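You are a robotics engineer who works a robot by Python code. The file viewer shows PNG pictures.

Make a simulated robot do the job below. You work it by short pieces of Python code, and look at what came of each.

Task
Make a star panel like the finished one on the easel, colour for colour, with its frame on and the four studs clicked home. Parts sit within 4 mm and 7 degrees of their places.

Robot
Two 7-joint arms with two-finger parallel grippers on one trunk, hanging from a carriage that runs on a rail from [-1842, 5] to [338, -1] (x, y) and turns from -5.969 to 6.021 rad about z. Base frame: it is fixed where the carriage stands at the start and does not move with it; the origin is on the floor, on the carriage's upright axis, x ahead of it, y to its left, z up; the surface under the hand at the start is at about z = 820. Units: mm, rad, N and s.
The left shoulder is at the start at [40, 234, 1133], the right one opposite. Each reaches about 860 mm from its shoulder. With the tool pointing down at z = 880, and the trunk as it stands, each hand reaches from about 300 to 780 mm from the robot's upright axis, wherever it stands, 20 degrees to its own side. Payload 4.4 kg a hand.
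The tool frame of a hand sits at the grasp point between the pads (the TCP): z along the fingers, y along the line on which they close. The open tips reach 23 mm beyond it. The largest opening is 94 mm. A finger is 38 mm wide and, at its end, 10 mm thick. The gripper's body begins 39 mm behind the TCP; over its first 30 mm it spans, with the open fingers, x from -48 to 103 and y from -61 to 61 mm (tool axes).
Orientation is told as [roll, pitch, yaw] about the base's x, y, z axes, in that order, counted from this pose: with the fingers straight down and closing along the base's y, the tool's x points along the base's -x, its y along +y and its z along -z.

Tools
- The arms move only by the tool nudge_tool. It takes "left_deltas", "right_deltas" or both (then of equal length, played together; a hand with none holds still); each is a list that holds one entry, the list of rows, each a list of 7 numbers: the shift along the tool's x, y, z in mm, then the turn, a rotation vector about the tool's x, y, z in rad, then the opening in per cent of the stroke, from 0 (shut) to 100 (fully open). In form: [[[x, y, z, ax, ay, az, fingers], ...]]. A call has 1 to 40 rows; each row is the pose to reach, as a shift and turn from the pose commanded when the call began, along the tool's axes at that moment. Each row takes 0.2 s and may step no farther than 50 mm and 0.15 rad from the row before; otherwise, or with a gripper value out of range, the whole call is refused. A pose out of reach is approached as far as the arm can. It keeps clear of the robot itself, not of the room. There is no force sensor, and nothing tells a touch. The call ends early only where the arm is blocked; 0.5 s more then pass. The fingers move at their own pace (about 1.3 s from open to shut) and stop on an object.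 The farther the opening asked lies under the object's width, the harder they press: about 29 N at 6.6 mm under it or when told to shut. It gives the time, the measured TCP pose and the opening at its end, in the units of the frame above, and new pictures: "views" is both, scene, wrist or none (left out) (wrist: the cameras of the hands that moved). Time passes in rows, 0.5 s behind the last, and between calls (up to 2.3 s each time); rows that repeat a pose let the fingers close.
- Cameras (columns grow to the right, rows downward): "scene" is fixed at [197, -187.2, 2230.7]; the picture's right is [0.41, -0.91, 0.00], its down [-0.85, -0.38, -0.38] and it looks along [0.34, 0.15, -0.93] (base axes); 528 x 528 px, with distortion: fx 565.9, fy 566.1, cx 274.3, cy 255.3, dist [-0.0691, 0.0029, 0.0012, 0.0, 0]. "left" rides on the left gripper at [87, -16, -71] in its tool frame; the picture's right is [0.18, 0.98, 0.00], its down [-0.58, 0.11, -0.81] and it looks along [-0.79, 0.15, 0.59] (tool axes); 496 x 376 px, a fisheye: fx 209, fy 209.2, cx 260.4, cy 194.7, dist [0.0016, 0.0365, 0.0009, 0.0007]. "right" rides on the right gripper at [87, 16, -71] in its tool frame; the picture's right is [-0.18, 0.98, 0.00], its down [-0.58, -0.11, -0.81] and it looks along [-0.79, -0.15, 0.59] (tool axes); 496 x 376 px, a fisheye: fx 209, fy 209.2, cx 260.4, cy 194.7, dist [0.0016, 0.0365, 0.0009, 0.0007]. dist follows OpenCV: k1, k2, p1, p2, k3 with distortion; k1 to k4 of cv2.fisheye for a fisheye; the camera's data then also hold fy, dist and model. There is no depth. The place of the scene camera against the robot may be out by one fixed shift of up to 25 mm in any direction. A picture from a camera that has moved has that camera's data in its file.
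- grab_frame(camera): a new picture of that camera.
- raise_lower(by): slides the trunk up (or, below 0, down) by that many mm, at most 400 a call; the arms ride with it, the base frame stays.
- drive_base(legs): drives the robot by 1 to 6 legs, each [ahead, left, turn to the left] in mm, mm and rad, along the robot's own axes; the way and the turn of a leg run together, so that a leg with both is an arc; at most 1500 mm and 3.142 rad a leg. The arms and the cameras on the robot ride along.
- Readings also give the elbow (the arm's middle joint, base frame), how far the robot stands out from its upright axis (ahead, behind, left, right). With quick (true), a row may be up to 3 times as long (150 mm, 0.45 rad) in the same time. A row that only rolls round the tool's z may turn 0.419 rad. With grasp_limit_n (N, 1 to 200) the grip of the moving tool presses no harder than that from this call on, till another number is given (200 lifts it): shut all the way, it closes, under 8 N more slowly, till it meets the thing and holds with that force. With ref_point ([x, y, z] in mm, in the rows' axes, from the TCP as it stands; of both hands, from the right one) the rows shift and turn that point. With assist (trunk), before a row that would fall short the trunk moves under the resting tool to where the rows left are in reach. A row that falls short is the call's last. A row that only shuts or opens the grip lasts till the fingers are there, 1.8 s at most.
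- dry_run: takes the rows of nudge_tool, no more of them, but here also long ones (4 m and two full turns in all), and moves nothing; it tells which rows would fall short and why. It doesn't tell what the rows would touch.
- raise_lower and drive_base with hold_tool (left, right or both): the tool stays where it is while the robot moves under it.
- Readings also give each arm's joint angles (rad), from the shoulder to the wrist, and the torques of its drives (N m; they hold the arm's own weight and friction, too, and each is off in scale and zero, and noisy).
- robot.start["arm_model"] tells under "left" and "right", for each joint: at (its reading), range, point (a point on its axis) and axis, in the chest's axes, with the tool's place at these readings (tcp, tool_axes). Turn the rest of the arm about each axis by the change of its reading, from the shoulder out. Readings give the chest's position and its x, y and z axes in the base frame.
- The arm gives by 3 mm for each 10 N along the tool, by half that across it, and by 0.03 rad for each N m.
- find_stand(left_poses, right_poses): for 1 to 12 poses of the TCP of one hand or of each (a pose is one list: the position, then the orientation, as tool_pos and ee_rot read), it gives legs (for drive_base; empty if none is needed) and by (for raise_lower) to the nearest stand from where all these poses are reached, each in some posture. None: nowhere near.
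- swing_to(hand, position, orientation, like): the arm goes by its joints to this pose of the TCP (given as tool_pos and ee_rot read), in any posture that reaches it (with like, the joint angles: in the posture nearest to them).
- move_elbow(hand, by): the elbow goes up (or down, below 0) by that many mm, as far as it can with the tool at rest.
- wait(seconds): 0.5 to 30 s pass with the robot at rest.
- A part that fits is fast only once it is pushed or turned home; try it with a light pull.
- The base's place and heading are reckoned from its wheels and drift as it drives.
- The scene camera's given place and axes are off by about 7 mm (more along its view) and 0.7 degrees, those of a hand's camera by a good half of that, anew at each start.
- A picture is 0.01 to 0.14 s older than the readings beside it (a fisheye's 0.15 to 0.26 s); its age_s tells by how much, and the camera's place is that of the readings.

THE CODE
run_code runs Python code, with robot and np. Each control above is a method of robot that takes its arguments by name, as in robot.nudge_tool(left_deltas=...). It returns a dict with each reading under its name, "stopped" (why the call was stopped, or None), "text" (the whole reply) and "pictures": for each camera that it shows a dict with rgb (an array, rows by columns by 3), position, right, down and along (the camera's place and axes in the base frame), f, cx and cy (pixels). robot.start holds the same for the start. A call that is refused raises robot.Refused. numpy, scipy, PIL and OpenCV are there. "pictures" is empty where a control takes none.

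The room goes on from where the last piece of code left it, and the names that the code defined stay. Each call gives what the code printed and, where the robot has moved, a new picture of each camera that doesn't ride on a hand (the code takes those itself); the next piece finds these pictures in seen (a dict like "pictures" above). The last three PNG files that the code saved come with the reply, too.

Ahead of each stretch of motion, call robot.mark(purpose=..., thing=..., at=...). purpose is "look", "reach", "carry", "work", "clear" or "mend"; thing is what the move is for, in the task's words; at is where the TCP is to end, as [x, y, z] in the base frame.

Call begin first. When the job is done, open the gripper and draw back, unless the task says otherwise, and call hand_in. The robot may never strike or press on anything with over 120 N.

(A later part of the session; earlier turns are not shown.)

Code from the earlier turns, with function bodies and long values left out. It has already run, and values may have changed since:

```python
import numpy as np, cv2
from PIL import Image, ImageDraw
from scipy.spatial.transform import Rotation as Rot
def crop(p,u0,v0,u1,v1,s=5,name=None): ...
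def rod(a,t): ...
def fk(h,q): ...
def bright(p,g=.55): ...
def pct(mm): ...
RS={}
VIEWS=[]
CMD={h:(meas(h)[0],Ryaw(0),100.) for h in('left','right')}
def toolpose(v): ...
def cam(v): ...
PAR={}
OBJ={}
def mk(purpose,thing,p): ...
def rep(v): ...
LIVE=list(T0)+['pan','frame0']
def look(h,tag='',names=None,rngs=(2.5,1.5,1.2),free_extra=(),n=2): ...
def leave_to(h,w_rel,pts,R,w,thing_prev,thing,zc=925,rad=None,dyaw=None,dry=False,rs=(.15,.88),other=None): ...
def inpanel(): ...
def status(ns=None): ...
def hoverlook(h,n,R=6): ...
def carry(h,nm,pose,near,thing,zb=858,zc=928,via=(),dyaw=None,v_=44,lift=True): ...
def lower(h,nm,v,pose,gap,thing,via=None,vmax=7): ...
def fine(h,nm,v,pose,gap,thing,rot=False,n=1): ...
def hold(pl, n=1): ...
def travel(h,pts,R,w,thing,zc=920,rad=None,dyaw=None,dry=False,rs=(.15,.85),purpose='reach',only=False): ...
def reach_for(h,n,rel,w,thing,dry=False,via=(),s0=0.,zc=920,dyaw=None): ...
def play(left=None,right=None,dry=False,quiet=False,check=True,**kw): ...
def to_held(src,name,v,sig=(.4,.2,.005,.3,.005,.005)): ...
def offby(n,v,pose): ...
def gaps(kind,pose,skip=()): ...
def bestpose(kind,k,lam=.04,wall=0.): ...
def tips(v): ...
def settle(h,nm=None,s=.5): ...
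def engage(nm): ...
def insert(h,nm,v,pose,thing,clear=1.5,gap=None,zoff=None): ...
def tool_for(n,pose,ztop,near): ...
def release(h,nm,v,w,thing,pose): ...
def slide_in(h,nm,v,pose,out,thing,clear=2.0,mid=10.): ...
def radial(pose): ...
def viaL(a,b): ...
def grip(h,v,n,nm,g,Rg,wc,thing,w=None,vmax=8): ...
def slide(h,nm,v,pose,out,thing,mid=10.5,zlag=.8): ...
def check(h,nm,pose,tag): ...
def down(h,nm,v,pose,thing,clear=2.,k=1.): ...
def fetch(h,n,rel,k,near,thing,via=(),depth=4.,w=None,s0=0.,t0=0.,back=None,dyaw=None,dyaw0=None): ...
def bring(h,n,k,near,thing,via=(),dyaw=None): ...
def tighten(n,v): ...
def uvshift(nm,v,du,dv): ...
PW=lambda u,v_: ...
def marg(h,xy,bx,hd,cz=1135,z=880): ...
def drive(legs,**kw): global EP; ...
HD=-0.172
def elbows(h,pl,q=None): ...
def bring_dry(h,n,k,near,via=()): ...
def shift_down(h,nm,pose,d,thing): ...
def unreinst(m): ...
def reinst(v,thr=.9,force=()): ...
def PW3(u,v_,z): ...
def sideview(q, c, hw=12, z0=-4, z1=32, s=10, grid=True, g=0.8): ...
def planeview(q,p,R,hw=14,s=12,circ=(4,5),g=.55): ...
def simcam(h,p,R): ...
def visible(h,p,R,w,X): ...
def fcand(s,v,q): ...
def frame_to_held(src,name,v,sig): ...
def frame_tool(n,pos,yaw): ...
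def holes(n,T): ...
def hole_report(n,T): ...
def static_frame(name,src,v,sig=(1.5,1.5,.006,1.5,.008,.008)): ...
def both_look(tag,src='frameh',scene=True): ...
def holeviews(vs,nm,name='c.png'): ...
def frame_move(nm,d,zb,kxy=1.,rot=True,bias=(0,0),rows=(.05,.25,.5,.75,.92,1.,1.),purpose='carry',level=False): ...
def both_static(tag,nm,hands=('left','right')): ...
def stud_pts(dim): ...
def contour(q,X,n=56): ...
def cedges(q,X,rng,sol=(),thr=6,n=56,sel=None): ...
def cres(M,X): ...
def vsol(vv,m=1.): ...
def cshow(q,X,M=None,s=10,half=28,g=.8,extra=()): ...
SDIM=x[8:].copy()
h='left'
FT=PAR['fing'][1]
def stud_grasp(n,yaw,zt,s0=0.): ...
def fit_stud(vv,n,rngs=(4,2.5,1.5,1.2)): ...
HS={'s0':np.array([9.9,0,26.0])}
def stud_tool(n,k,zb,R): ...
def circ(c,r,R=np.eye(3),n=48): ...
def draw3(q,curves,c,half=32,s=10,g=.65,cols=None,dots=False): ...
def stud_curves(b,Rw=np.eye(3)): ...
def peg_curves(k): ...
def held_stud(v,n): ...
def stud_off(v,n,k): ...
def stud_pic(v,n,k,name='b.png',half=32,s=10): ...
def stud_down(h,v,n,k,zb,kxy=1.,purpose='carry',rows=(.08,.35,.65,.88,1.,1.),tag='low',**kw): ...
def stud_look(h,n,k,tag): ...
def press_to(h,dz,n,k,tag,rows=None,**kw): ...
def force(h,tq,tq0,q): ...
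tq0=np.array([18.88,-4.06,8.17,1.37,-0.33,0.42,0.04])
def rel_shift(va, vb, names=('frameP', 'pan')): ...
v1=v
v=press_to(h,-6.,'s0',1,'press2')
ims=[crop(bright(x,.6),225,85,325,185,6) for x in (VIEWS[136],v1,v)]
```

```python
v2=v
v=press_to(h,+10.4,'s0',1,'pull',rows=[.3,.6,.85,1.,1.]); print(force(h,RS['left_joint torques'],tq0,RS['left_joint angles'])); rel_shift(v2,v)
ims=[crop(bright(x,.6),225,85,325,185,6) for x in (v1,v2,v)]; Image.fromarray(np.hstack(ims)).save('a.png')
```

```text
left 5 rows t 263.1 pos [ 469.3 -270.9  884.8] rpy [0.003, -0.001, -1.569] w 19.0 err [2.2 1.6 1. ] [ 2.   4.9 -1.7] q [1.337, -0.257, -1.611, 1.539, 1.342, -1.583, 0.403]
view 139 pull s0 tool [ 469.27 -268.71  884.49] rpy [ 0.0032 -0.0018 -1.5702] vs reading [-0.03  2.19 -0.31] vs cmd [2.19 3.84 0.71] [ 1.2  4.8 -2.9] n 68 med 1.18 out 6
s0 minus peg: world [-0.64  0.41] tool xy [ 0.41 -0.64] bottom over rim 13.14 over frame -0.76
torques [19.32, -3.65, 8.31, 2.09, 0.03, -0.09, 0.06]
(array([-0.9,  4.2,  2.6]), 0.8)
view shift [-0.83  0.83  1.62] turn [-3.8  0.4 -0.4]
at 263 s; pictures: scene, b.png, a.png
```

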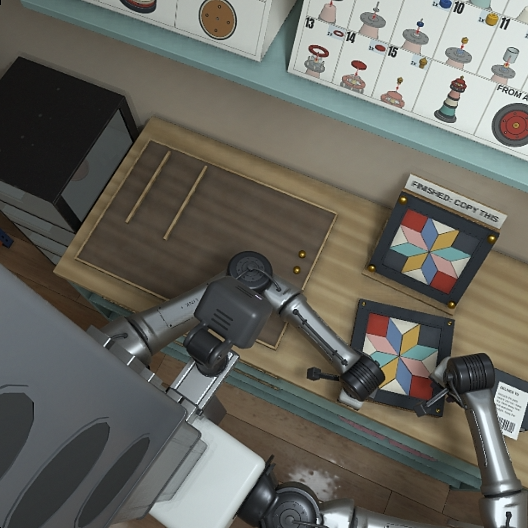

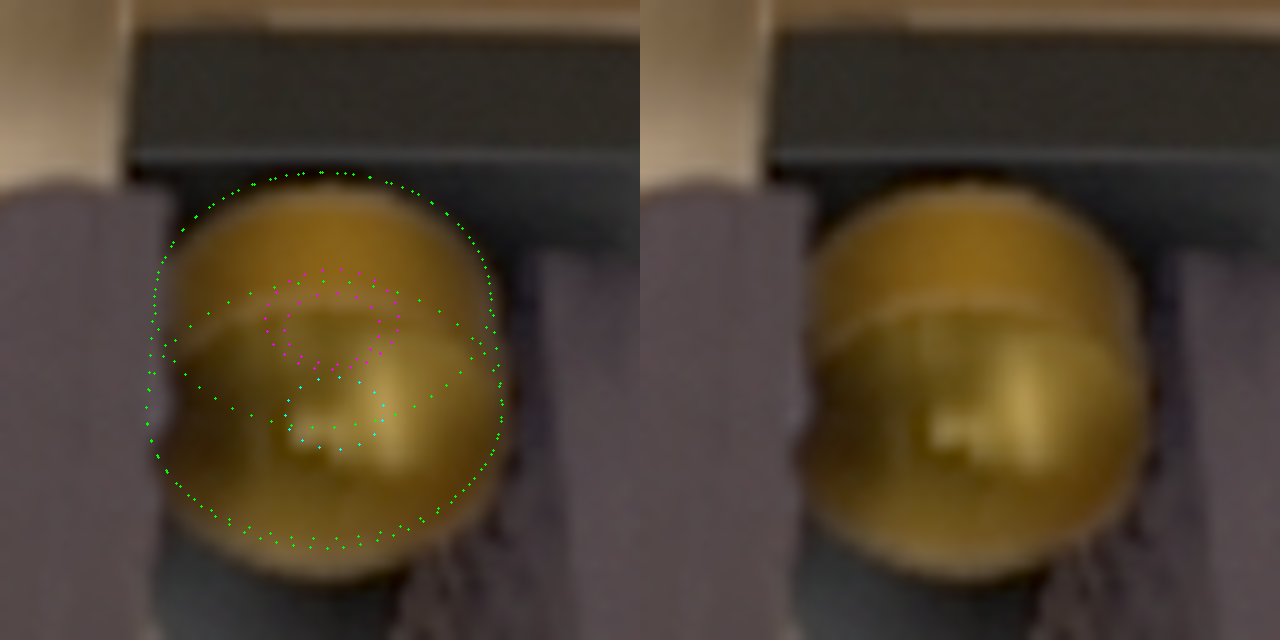

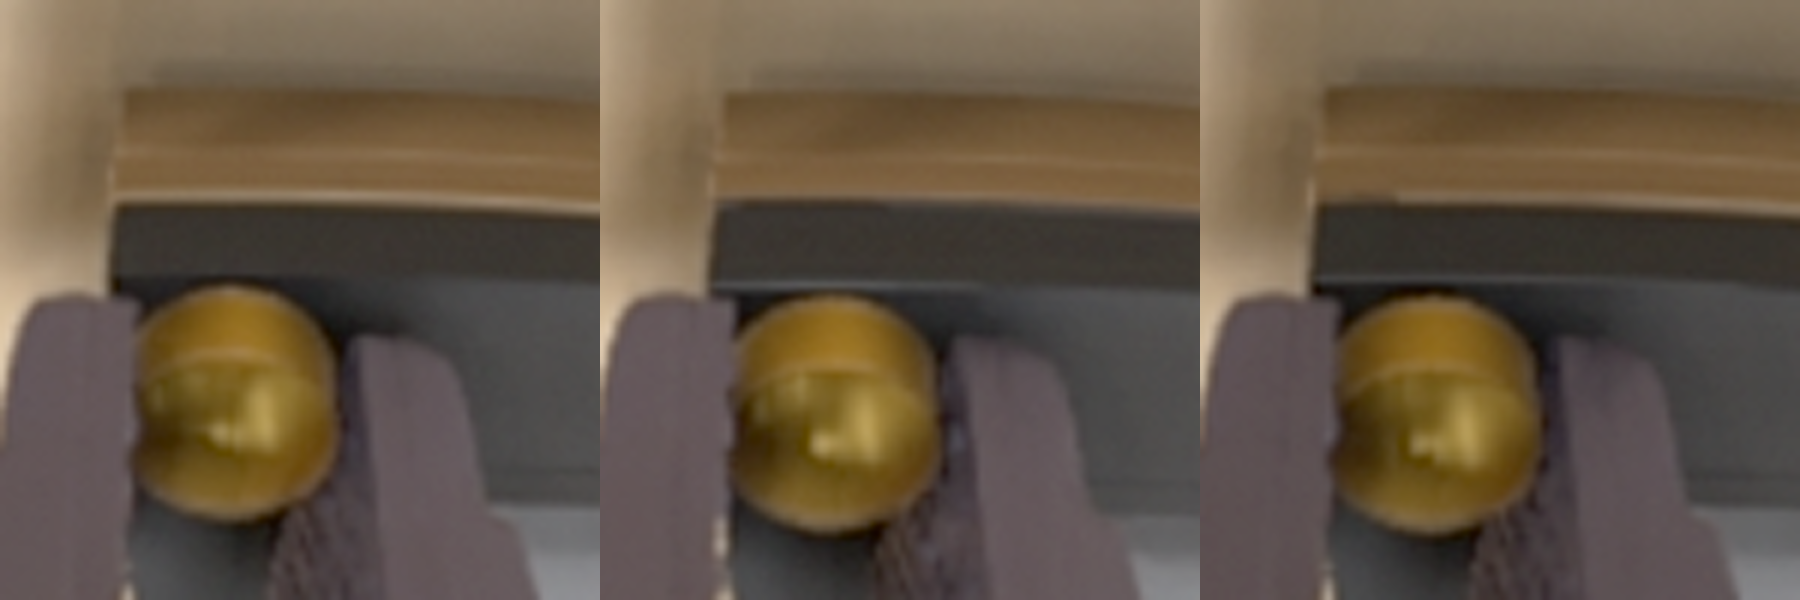

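```python
v3=v
v=press_to(h,+2.5,'s0',1,'pull2',rows=[.6,1.,1.]); print(force(h,RS['left_joint torques'],tq0,RS['left_joint angles'])); rel_shift(v3,v)
ims=[crop(bright(x,.6),225,85,325,185,6) for x in (v2,v3,v)]; Image.fromarray(np.hstack(ims)).save('a.png')
```

```text
left 3 rows t 263.8 pos [ 469.2 -270.8  886.6] rpy [0.003, -0.001, -1.569] w 19.0 err [2.1 1.7 0.3] [ 2.   4.9 -1.7] q [1.34, -0.257, -1.607, 1.541, 1.344, -1.588, 0.405]
view 140 pull2 s0 tool [ 469.23 -268.76  886.93] rpy [ 0.0027 -0.0023 -1.5695] vs reading [0.03 2.04 0.33] vs cmd [2.15 3.79 0.65] [ 0.7  5.2 -2.2] n 64 med 1.2 out 5
s0 minus peg: world [-0.7   0.34] tool xy [ 0.34 -0.69] bottom over rim 15.57 over frame 1.67
torques [19.14, -4.04, 8.21, 1.63, 0.21, -0.03, 0.04]
(array([-0.3,  1.3,  1. ]), 0.5)
view shift [-0.03 -0.05  2.44] turn [-0.5  0.5  0.7]
at 264 s; pictures: scene, b.png, a.png
```

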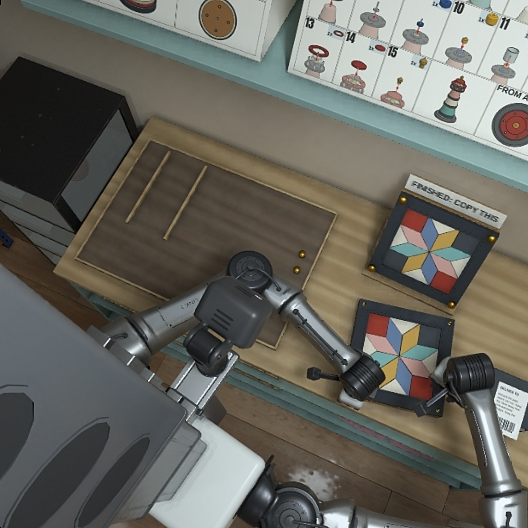

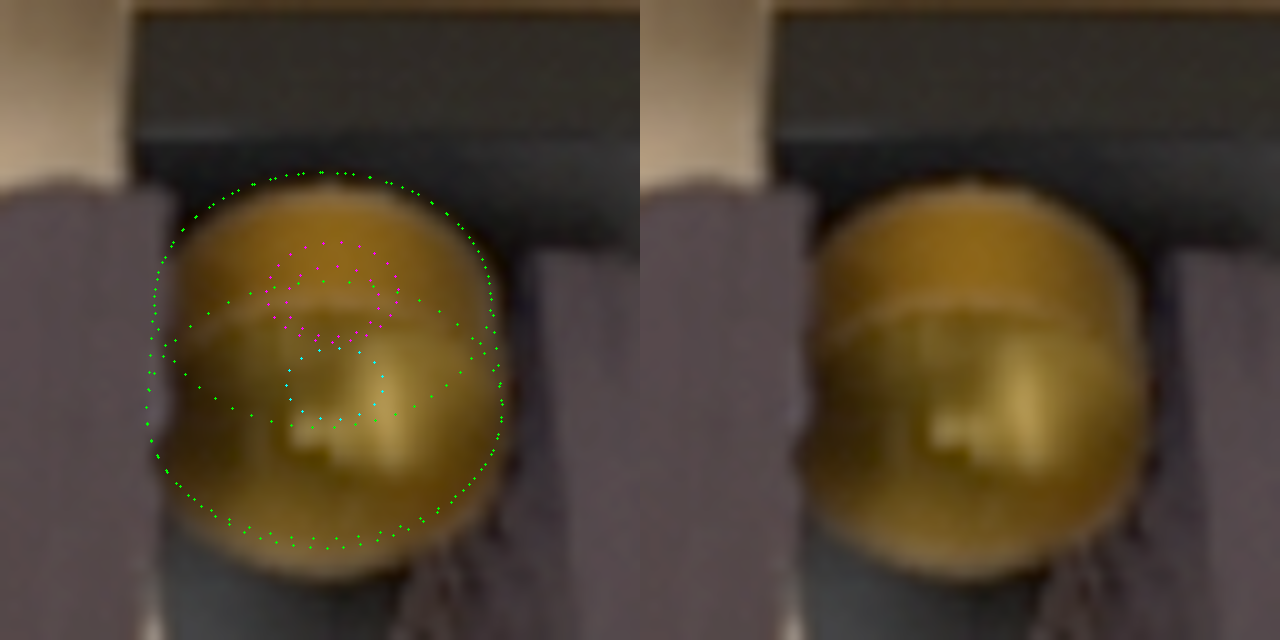

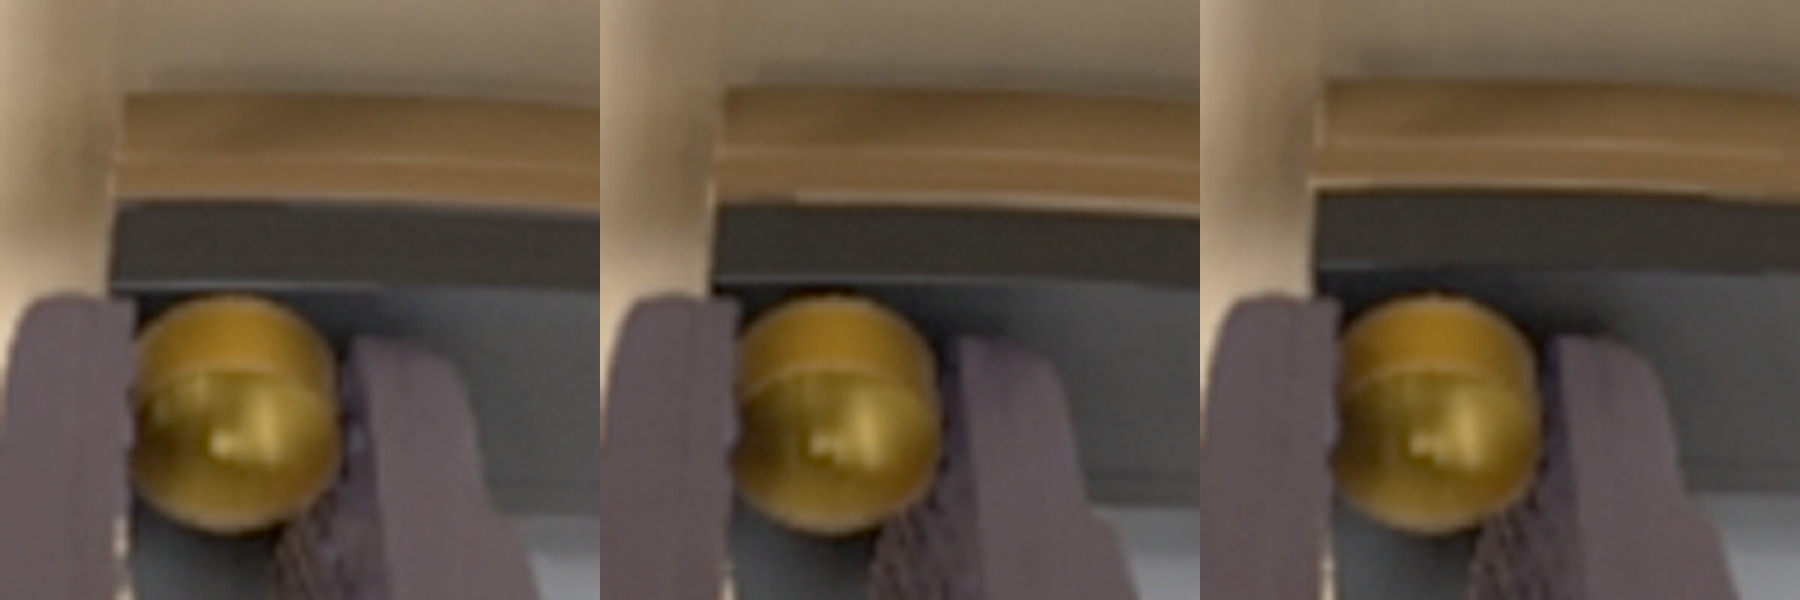

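```python
p0,R0,g0=CMD[h]
mk('mend','stud',p0); play(left=[(p0,R0,pct(24)),(p0,R0,0.)])
v=look(h,'regrip s0',LIVE+['pegs'],n=3); rep(v); t,R=toolpose(v)
HS['s0']=np.r_[HS['s0'][:2],(R.T@(np.r_[OBJ['pegs'].pos(1)[:2],PAR['frameP'][3]+.3]-t))[2]]; print(HS['s0']); stud_off(v,'s0',1); stud_pic(v,'s0',1); v4=v
```

```text
left 2 rows t 265.0 pos [ 469.2 -270.8  886.7] rpy [0.003, -0.001, -1.569] w 19.0 err [2.1 1.7 0.4] [ 2.   4.9 -1.7] q [1.34, -0.257, -1.607, 1.541, 1.346, -1.588, 0.405]
view 141 regrip s0 tool [ 469.74 -269.02  886.92] rpy [ 0.005  -0.0018 -1.5714] vs reading [0.54 1.78 0.22] vs cmd [2.66 3.53 0.64] [ 1.2  3.  -4. ] n 70 med 1.14 out 10
[ 9.3211528   0.0728413  27.37329944]
s0 minus peg: world [-0.1   0.09] tool xy [ 0.09 -0.1 ] bottom over rim 14.19 over frame 0.3
at 265 s; pictures: scene, b.png
```

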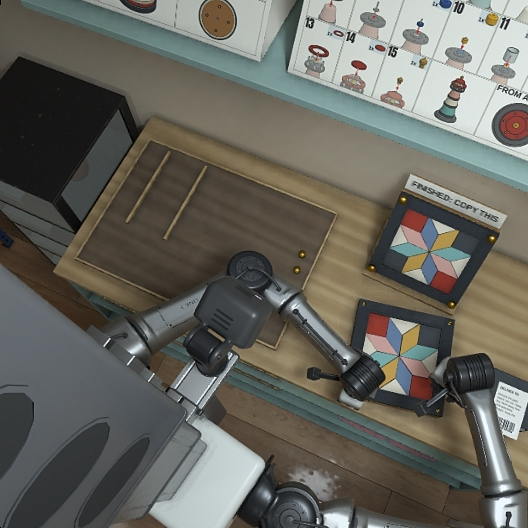

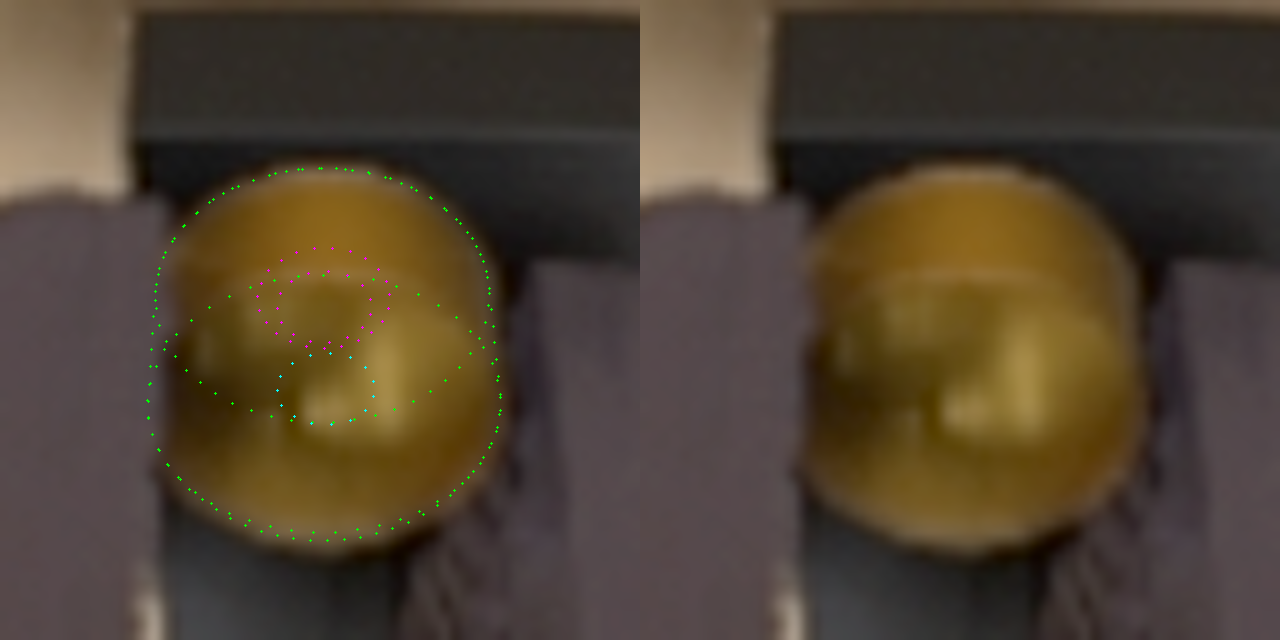

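```python
p0,R0,g0=CMD[h]; Z_SEAT=p0[2]
mk('mend','stud',p0+[0,0,20]); play(left=[(p0+[0,0,z],R0,g0) for z in(3,10,17,20,20)])
v=stud_look(h,'s0',1,'clear'); print(force(h,RS['left_joint torques'],tq0,RS['left_joint angles']))
```

```text
left 5 rows t 266.1 pos [ 469.4 -271.2  906.6] rpy [0.004, -0.002, -1.568] w 19.0 err [2.3 1.3 0.3] [ 1.   3.9 -0.7] q [1.367, -0.258, -1.574, 1.552, 1.37, -1.616, 0.41]
view 142 clear s0 tool [ 470.13 -269.5   905.6 ] rpy [ 0.0011 -0.0012 -1.5709] vs reading [ 0.73  1.7  -1.  ] vs cmd [ 3.04  3.05 -0.68] [ 1.8  6.8 -3.5] n 90 med 1.13 out 9
s0 minus peg: world [ 0.17 -0.37] tool xy [-0.37  0.17] bottom over rim 32.88 over frame 18.98
torques [19.54, -3.2, 7.93, 1.54, 0.01, -0.02, 0.0]
(array([0.5, 3.3, 1.5]), 0.2)
at 266 s; pictures: scene, b.png
```

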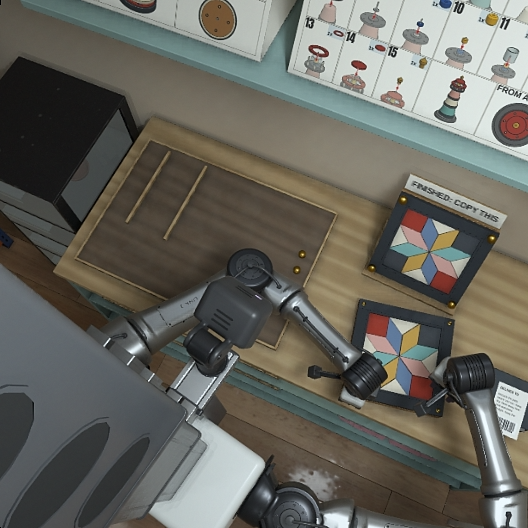

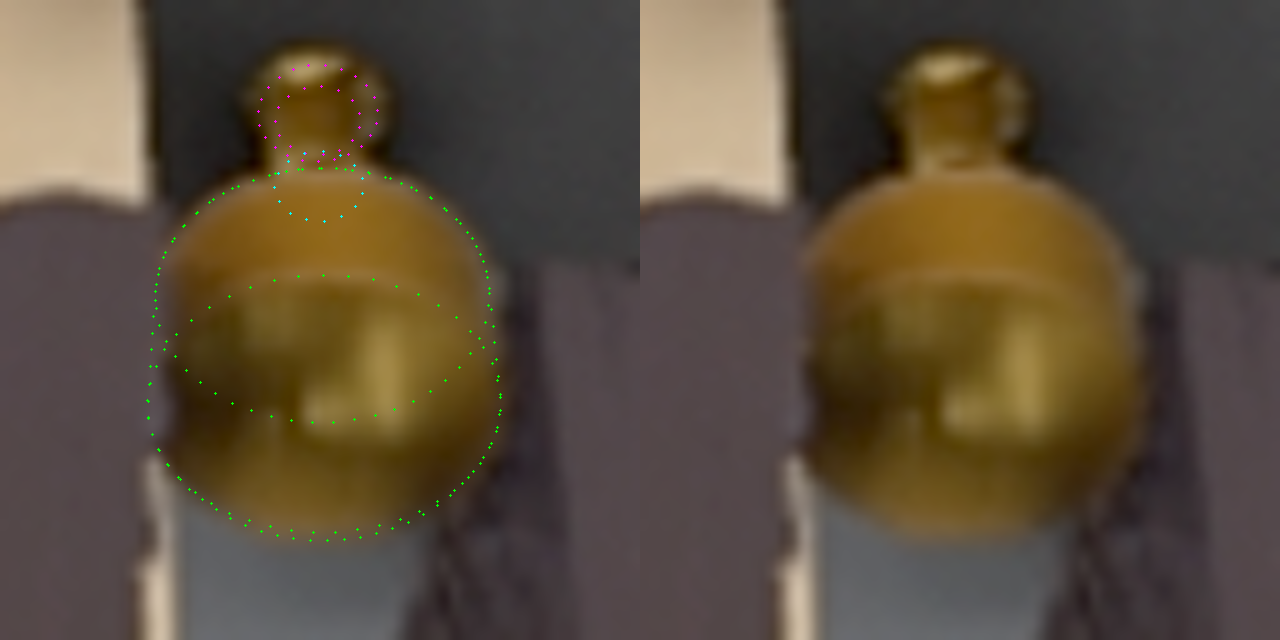

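```python
p0,R0,g0=CMD[h]; v5=v
mk('mend','stud',p0+[0,0,-20]); play(left=[(p0+[0,0,-z],R0,g0) for z in(3,8,12,16,20,23,26,29,30,30)])
v=stud_look(h,'s0',1,'press3'); print(force(h,RS['left_joint torques'],tq0,RS['left_joint angles'])); v6=v
ims=[crop(bright(x,.6),225,85,325,185,6) for x in (v1,v4,v)]; Image.fromarray(np.hstack(ims)).save('a.png')
```

```text
left 10 rows t 268.2 pos [ 468.9 -270.4  883.2] rpy [0.004, 0.002, -1.569] w 19.1 err [1.8 2.1 6.9] [ 5.   3.9 -1.7] q [1.332, -0.26, -1.609, 1.532, 1.337, -1.588, 0.4]
view 143 press3 s0 tool [ 469.45 -269.65  883.36] rpy [ 0.0027  0.0023 -1.5704] vs reading [0.55 0.75 0.16] vs cmd [2.36 2.9  7.08] [ 5.3  5.2 -3. ] n 66 med 1.34 out 9
s0 minus peg: world [-0.47 -0.43] tool xy [-0.43 -0.47] bottom over rim 10.67 over frame -3.23
torques [14.1, -2.48, 3.16, -0.77, -0.61, 0.67, 0.0]
(array([  1.8,  -4.6, -17.3]), -15.4)
at 268 s; pictures: scene, b.png, a.png
```

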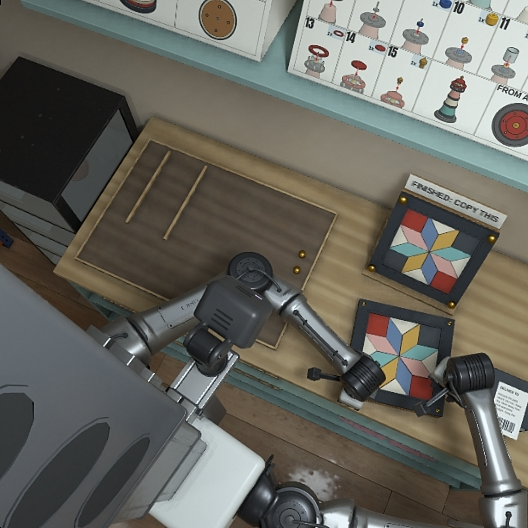

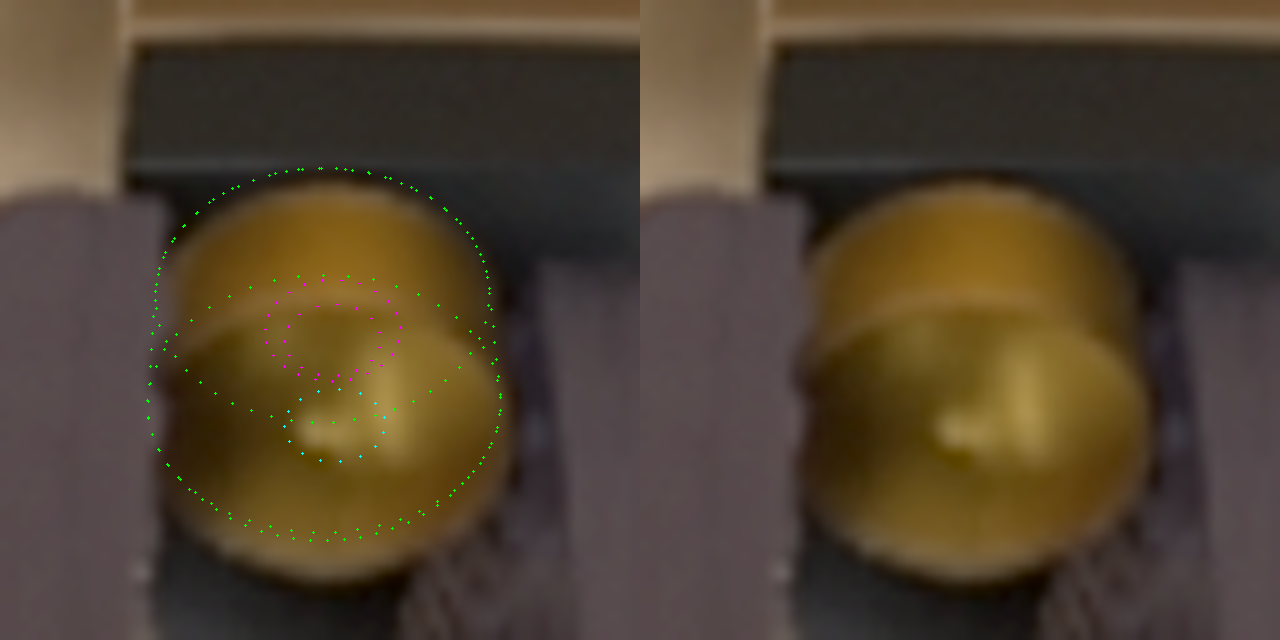

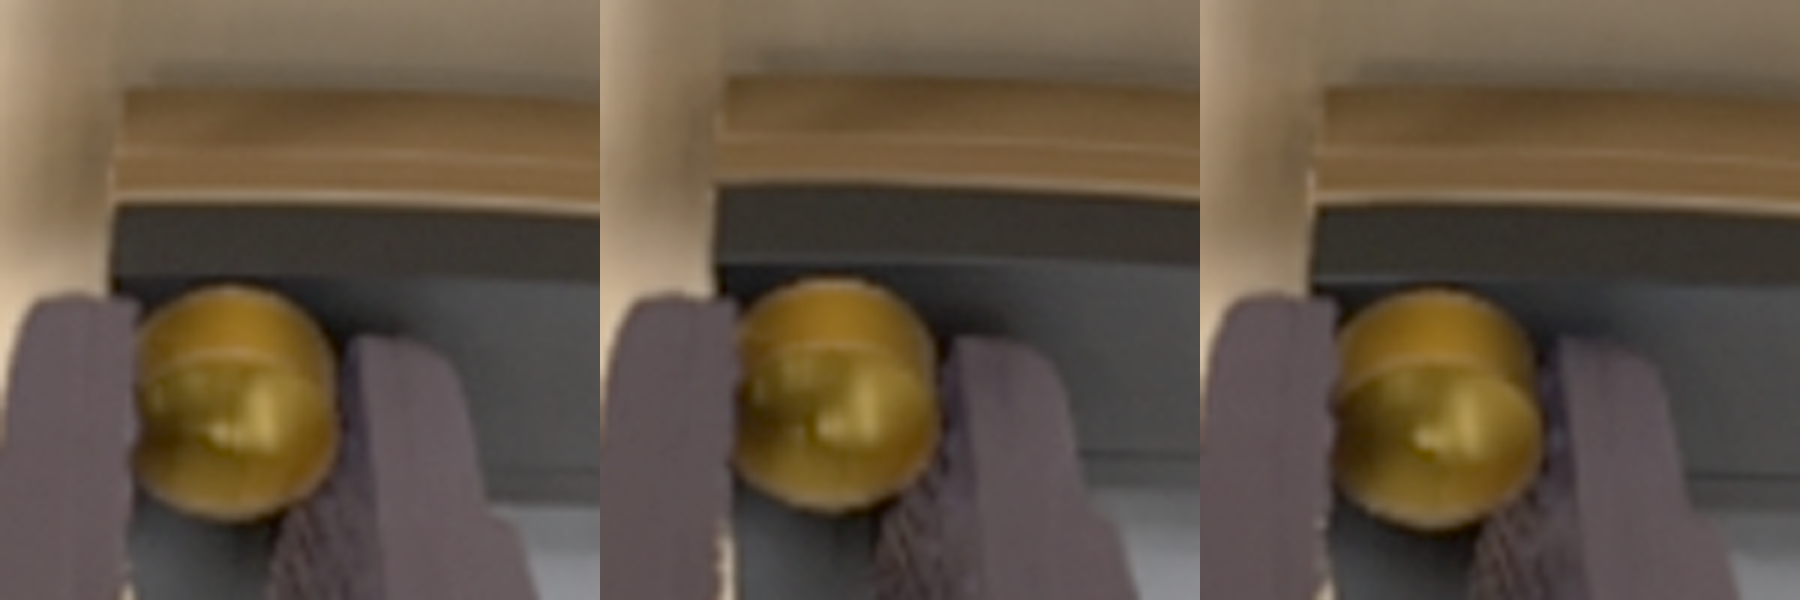

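```python
v=press_to(h,+9.6,'s0',1,'pull3',rows=[.3,.6,.85,1.,1.]); print(force(h,RS['left_joint torques'],tq0,RS['left_joint angles'])); rel_shift(v6,v); v7=v
ims=[crop(bright(x,.6),225,85,325,185,6) for x in (v4,v6,v)]; Image.fromarray(np.hstack(ims)).save('a.png')
```

```text
left 5 rows t 269.5 pos [ 471.6 -272.   886.8] rpy [0.003, -0.001, -1.567] w 19.0 err [4.5 0.5 0.9] [2.  4.9 0.3] q [1.335, -0.258, -1.602, 1.539, 1.339, -1.592, 0.401]
view 144 pull3 s0 tool [ 469.17 -269.64  885.64] rpy [ 0.0028 -0.0021 -1.5694] vs reading [-2.43  2.36 -1.16] vs cmd [ 2.08  2.91 -0.24] [ 0.9  5.2 -2. ] n 68 med 1.29 out 7
s0 minus peg: world [-0.76 -0.53] tool xy [-0.53 -0.76] bottom over rim 12.9 over frame -0.99
torques [18.87, -4.41, 7.98, 1.99, 0.14, -0.12, -0.01]
(array([-1.4,  1.9,  0.8]), 0.1)
view shift [-0.28  0.01  2.28] turn [-4.4 -0.   1. ]
at 269 s; pictures: scene, b.png, a.png
```

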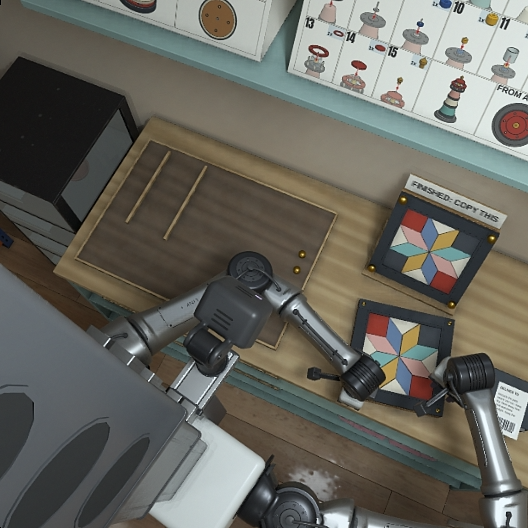

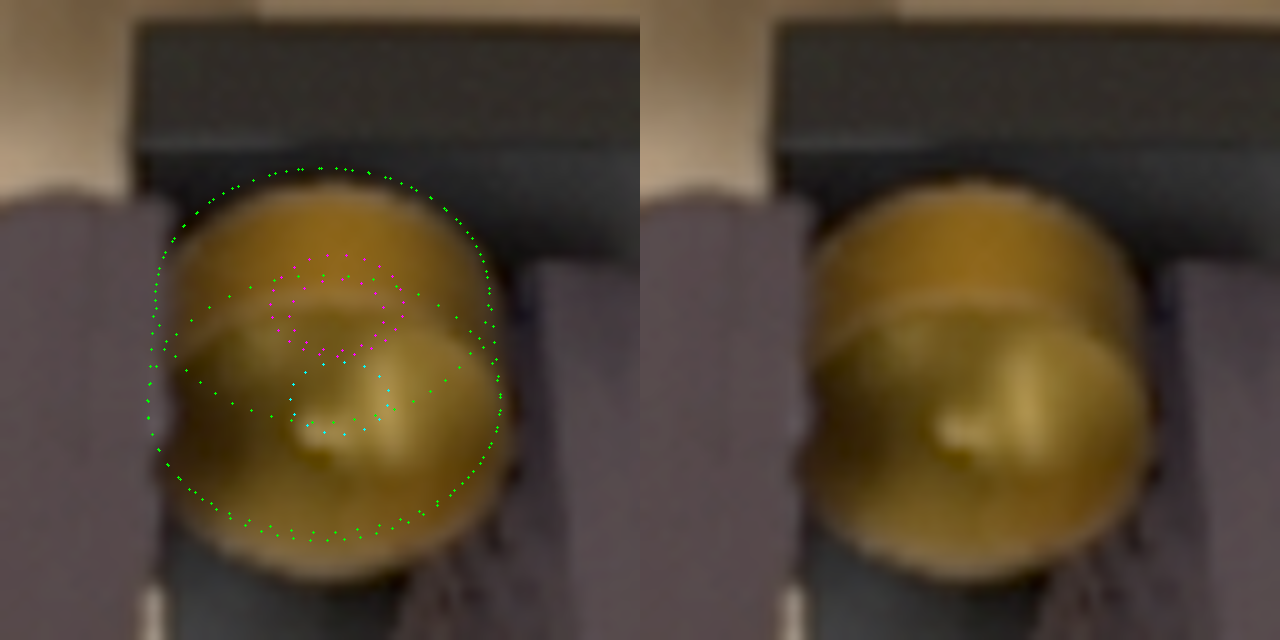

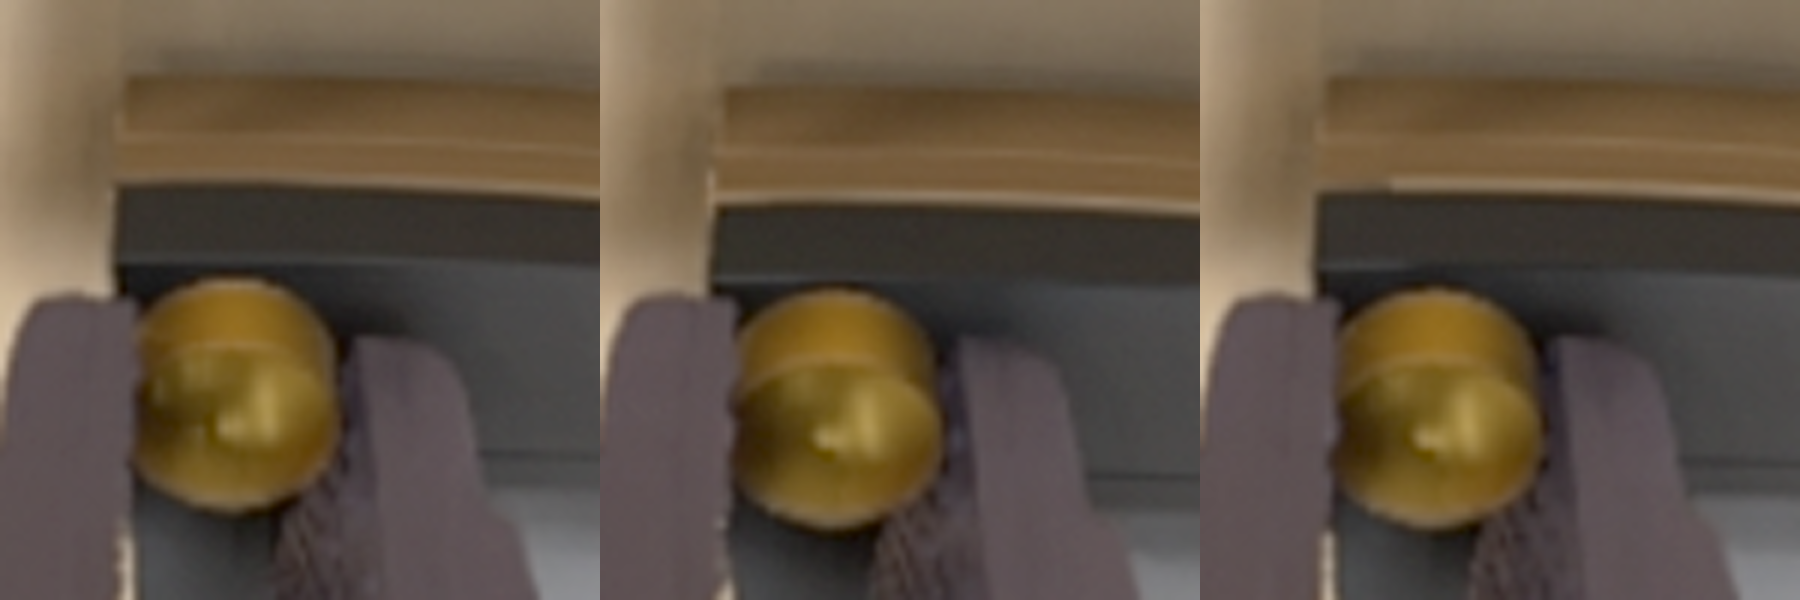

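```python
p0,R0,g0=CMD[h]
rows=[(p0+[0,0,z],R0,g0) for z in(3,10,16,17,14,9,4,0,-2.3,-2.6)]
mk('mend','stud',p0+[0,0,-2.6]); play(left=rows)
p0,R0,g0=CMD[h]; t,R=toolpose(v7); print('tool z now about',t[2]-2.3)
ZTOP=PAR['frameP'][3]+.3+SDIM[2]
up=ZTOP+3.5+FT-(t[2]-2.3); sh=np.array([0.4,9.3+.5,0]); print(up)
rows=[(p0,R0,pct(26))]+[(p0+sh*f+[0,0,up*z],R0,pct(26)) for f,z in((.2,.25),(.65,.7),(1,1))]+[(p0+sh+[0,0,up],R0,0.)]
mk('mend','stud',p0+sh+[0,0,up]); play(left=rows)
def seat_pic(v,k,name='b.png',half=32,s=10,dz=.3):
    q=cam(v); b=np.r_[OBJ['pegs'].pos(k)[:2],PAR['frameP'][3]+dz]; X=stud_pts(SDIM)+b; U,N,i0,i1,f=contour(q,X,70); sil=X[i0]*(1-f[:,None])+X[i1]*f[:,None]
    im=np.hstack([draw3(q,stud_curves(b)+[sil],b+[0,0,6],half,s),draw3(q,[],b+[0,0,6],half,s)])
    if name: Image.fromarray(im).save(name)
    return im
v=look(h,'over dome s0',LIVE+['pegs'],n=3); rep(v); t,R=toolpose(v); print('tip minus dome',(t+R[:,2]*FT-np.r_[OBJ['pegs'].pos(1)[:2],ZTOP]).round(2)); seat_pic(v,1); v8=v
print(RS['left_joint torques'])
```

```text
left 10 rows t 271.6 pos [ 470.3 -272.   885. ] rpy [0.004, 0.0, -1.568] w 19.0 err [3.2 0.5 1.7] [ 3.   3.9 -0.7] q [1.339, -0.26, -1.614, 1.536, 1.344, -1.58, 0.403]
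tool z now about 883.3361092894927
17.87696285545951
left 5 rows t 274.1 pos [ 471.2 -261.5  901.6] rpy [0.004, 0.0, -1.568] w 0.2 err [3.7 1.2 0.4] [ 3.   3.9 -0.7] q [1.361, -0.232, -1.588, 1.587, 1.363, -1.606, 0.421]
view 145 over dome s0 tool [ 470.83 -260.2   901.89] rpy [ 0.0035 -0.0004 -1.5692] vs reading [-0.37  1.3   0.29] vs cmd [3.34 2.55 0.73] [ 2.6  4.5 -1.8] n 84 med 1.11 out 4
tip minus dome [ 0.85 -0.37  4.18]
[19.05, -3.25, 8.19, 1.4, -0.03, -0.06, 0.05]
at 274 s; pictures: scene, b.png
```

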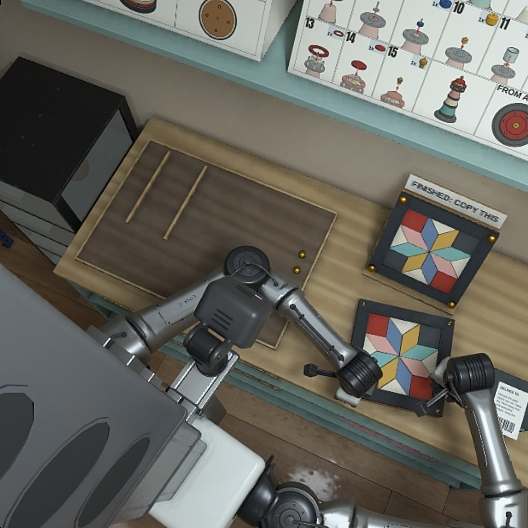

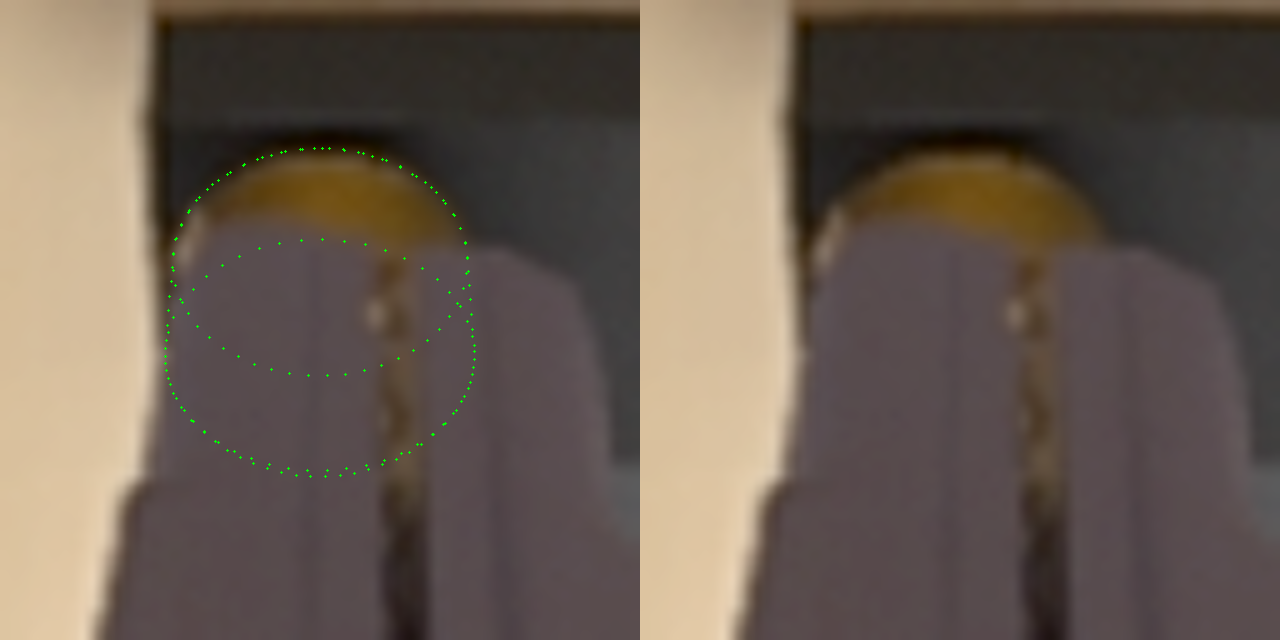

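```python
p0,R0,g0=CMD[h]; sh=np.array([-.6,.3,0])
zs_=(2,4.5,7.5,11,14.5,17.5,19.7,19.7,19.7)
mk('work','stud',p0+sh-[0,0,19.7]); play(left=[(p0+sh-[0,0,z],R0,g0) for z in zs_])
v=look(h,'tip press s0',LIVE+['pegs'],n=3); rep(v); t,R=toolpose(v); print('tip minus dome',(t+R[:,2]*FT-np.r_[OBJ['pegs'].pos(1)[:2],ZTOP]).round(2)); seat_pic(v,1); v9=v
print(force(h,RS['left_joint torques'],tq0,RS['left_joint angles']))
```

```text
left 9 rows t 276.0 pos [ 471.2 -261.5  897.2] rpy [0.002, -0.001, -1.568] w 0.2 err [ 4.3  0.9 15.7] [ 2.   5.9 -0.7] q [1.351, -0.232, -1.592, 1.587, 1.356, -1.604, 0.421]
view 146 tip press s0 tool [ 470.6  -259.73  898.26] rpy [ 0.0016 -0.0017 -1.5707] vs reading [-0.6   1.77  1.06] vs cmd [ 3.72  2.72 16.81] [ 1.4  6.3 -3.4] n 74 med 1.27 out 10
tip minus dome [0.58 0.08 0.55]
(array([  0.9,  -5.3, -35.8]), -33.7)
at 276 s; pictures: scene, b.png
```

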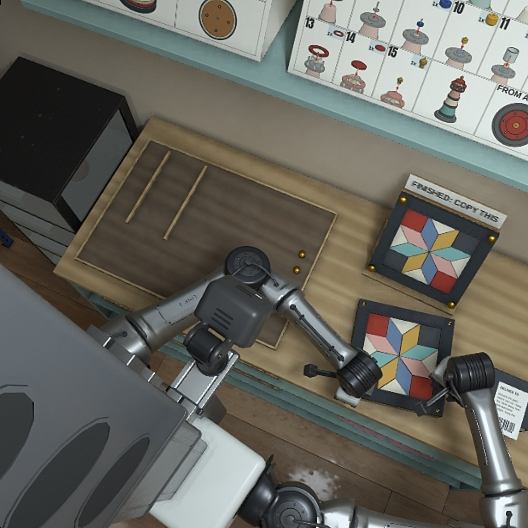

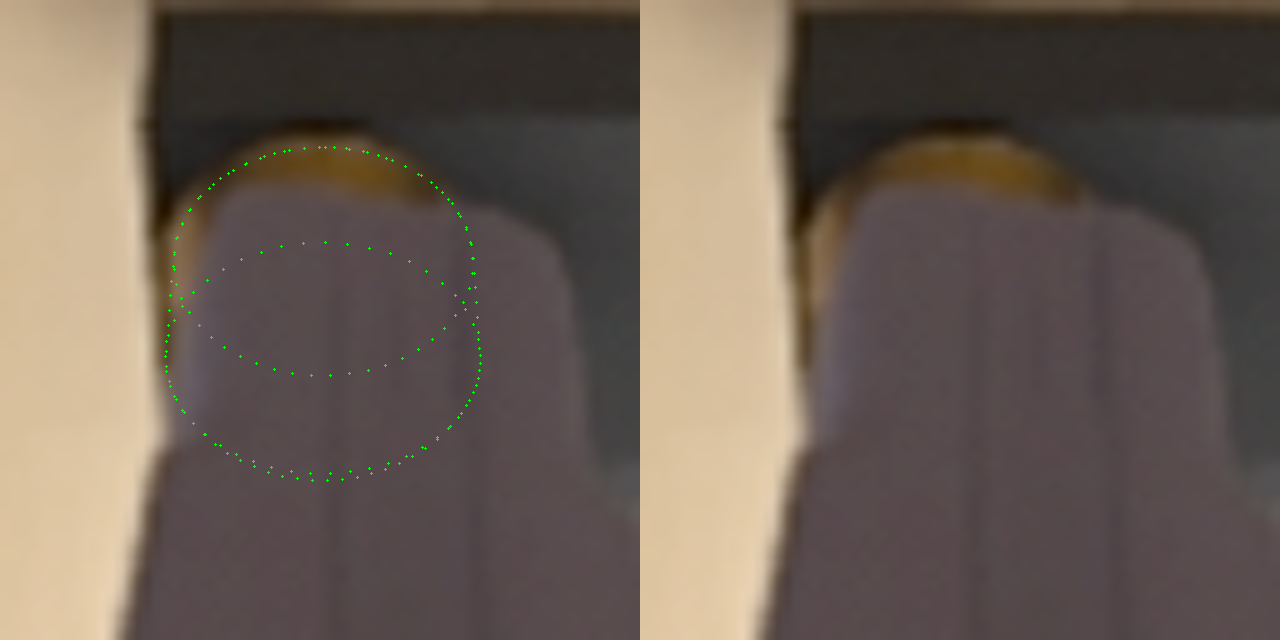

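```python
p0,R0,g0=CMD[h]; zg=PAR['frameP'][3]+4.5+FT-.7-p0[2]; print(zg)
rows=[(p0+[0,0,z],R0,0.) for z in(7,14,18)]+[(p0+[0,0,18],R0,pct(27))]+[(p0+[0,0,z],R0,pct(27)) for z in(14,8,zg)]+[(p0+[0,0,zg],R0,0.)]
mk('work','stud',p0+[0,0,zg]); play(left=rows)
va=look(h,'regrip2 s0',LIVE+['pegs'],n=3); rep(va); print(force(h,RS['left_joint torques'],tq0,RS['left_joint angles'])); ia=seat_pic(va,1,None)
p0,R0,g0=CMD[h]; mk('work','stud',p0+[0,0,3]); play(left=[(p0+[0,0,z],R0,g0) for z in(1.5,3,3)])
vb=look(h,'pull4 s0',LIVE+['pegs'],n=3); rep(vb); print(force(h,RS['left_joint torques'],tq0,RS['left_joint angles'])); rel_shift(va,vb)
Image.fromarray(np.hstack([crop(bright(x,.6),225,85,325,185,7) for x in (va,vb)])).save('a.png'); Image.fromarray(np.vstack([ia,seat_pic(vb,1,None)])).save('b.png')
```

```text
4.52258503564974
left 8 rows t 278.8 pos [ 469.2 -261.7  886.7] rpy [0.003, -0.002, -1.567] w 18.9 err [2.3 0.7 0.7] [1.  4.9 0.3] q [1.337, -0.234, -1.606, 1.576, 1.34, -1.592, 0.415]
view 147 regrip2 s0 tool [ 470.52 -260.69  886.58] rpy [ 0.0039 -0.0011 -1.5699] vs reading [ 1.32  1.01 -0.12] vs cmd [3.63 1.76 0.6 ] [ 1.9  4.1 -2.5] n 66 med 1.27 out 6
(array([ 0.6,  1.7, -0.2]), -0.9)
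left 3 rows t 279.5 pos [ 469.2 -261.6  886.8] rpy [0.003, -0.002, -1.567] w 18.9 err [ 2.3  0.8 -2.2] [1.  4.9 0.3] q [1.337, -0.234, -1.606, 1.578, 1.34, -1.593, 0.415]
view 148 pull4 s0 tool [ 469.9  -260.34  887.24] rpy [ 0.0037 -0.0008 -1.5688] vs reading [0.7  1.26 0.44] vs cmd [ 3.02  2.11 -1.74] [ 2.2  4.2 -1.5] n 64 med 1.09 out 8
(array([-1.9,  7.4, 12.6]), 9.5)
view shift [-0.62  0.36  0.66] turn [0.3 0.2 1.1]
at 280 s; pictures: scene, a.png, b.png
```

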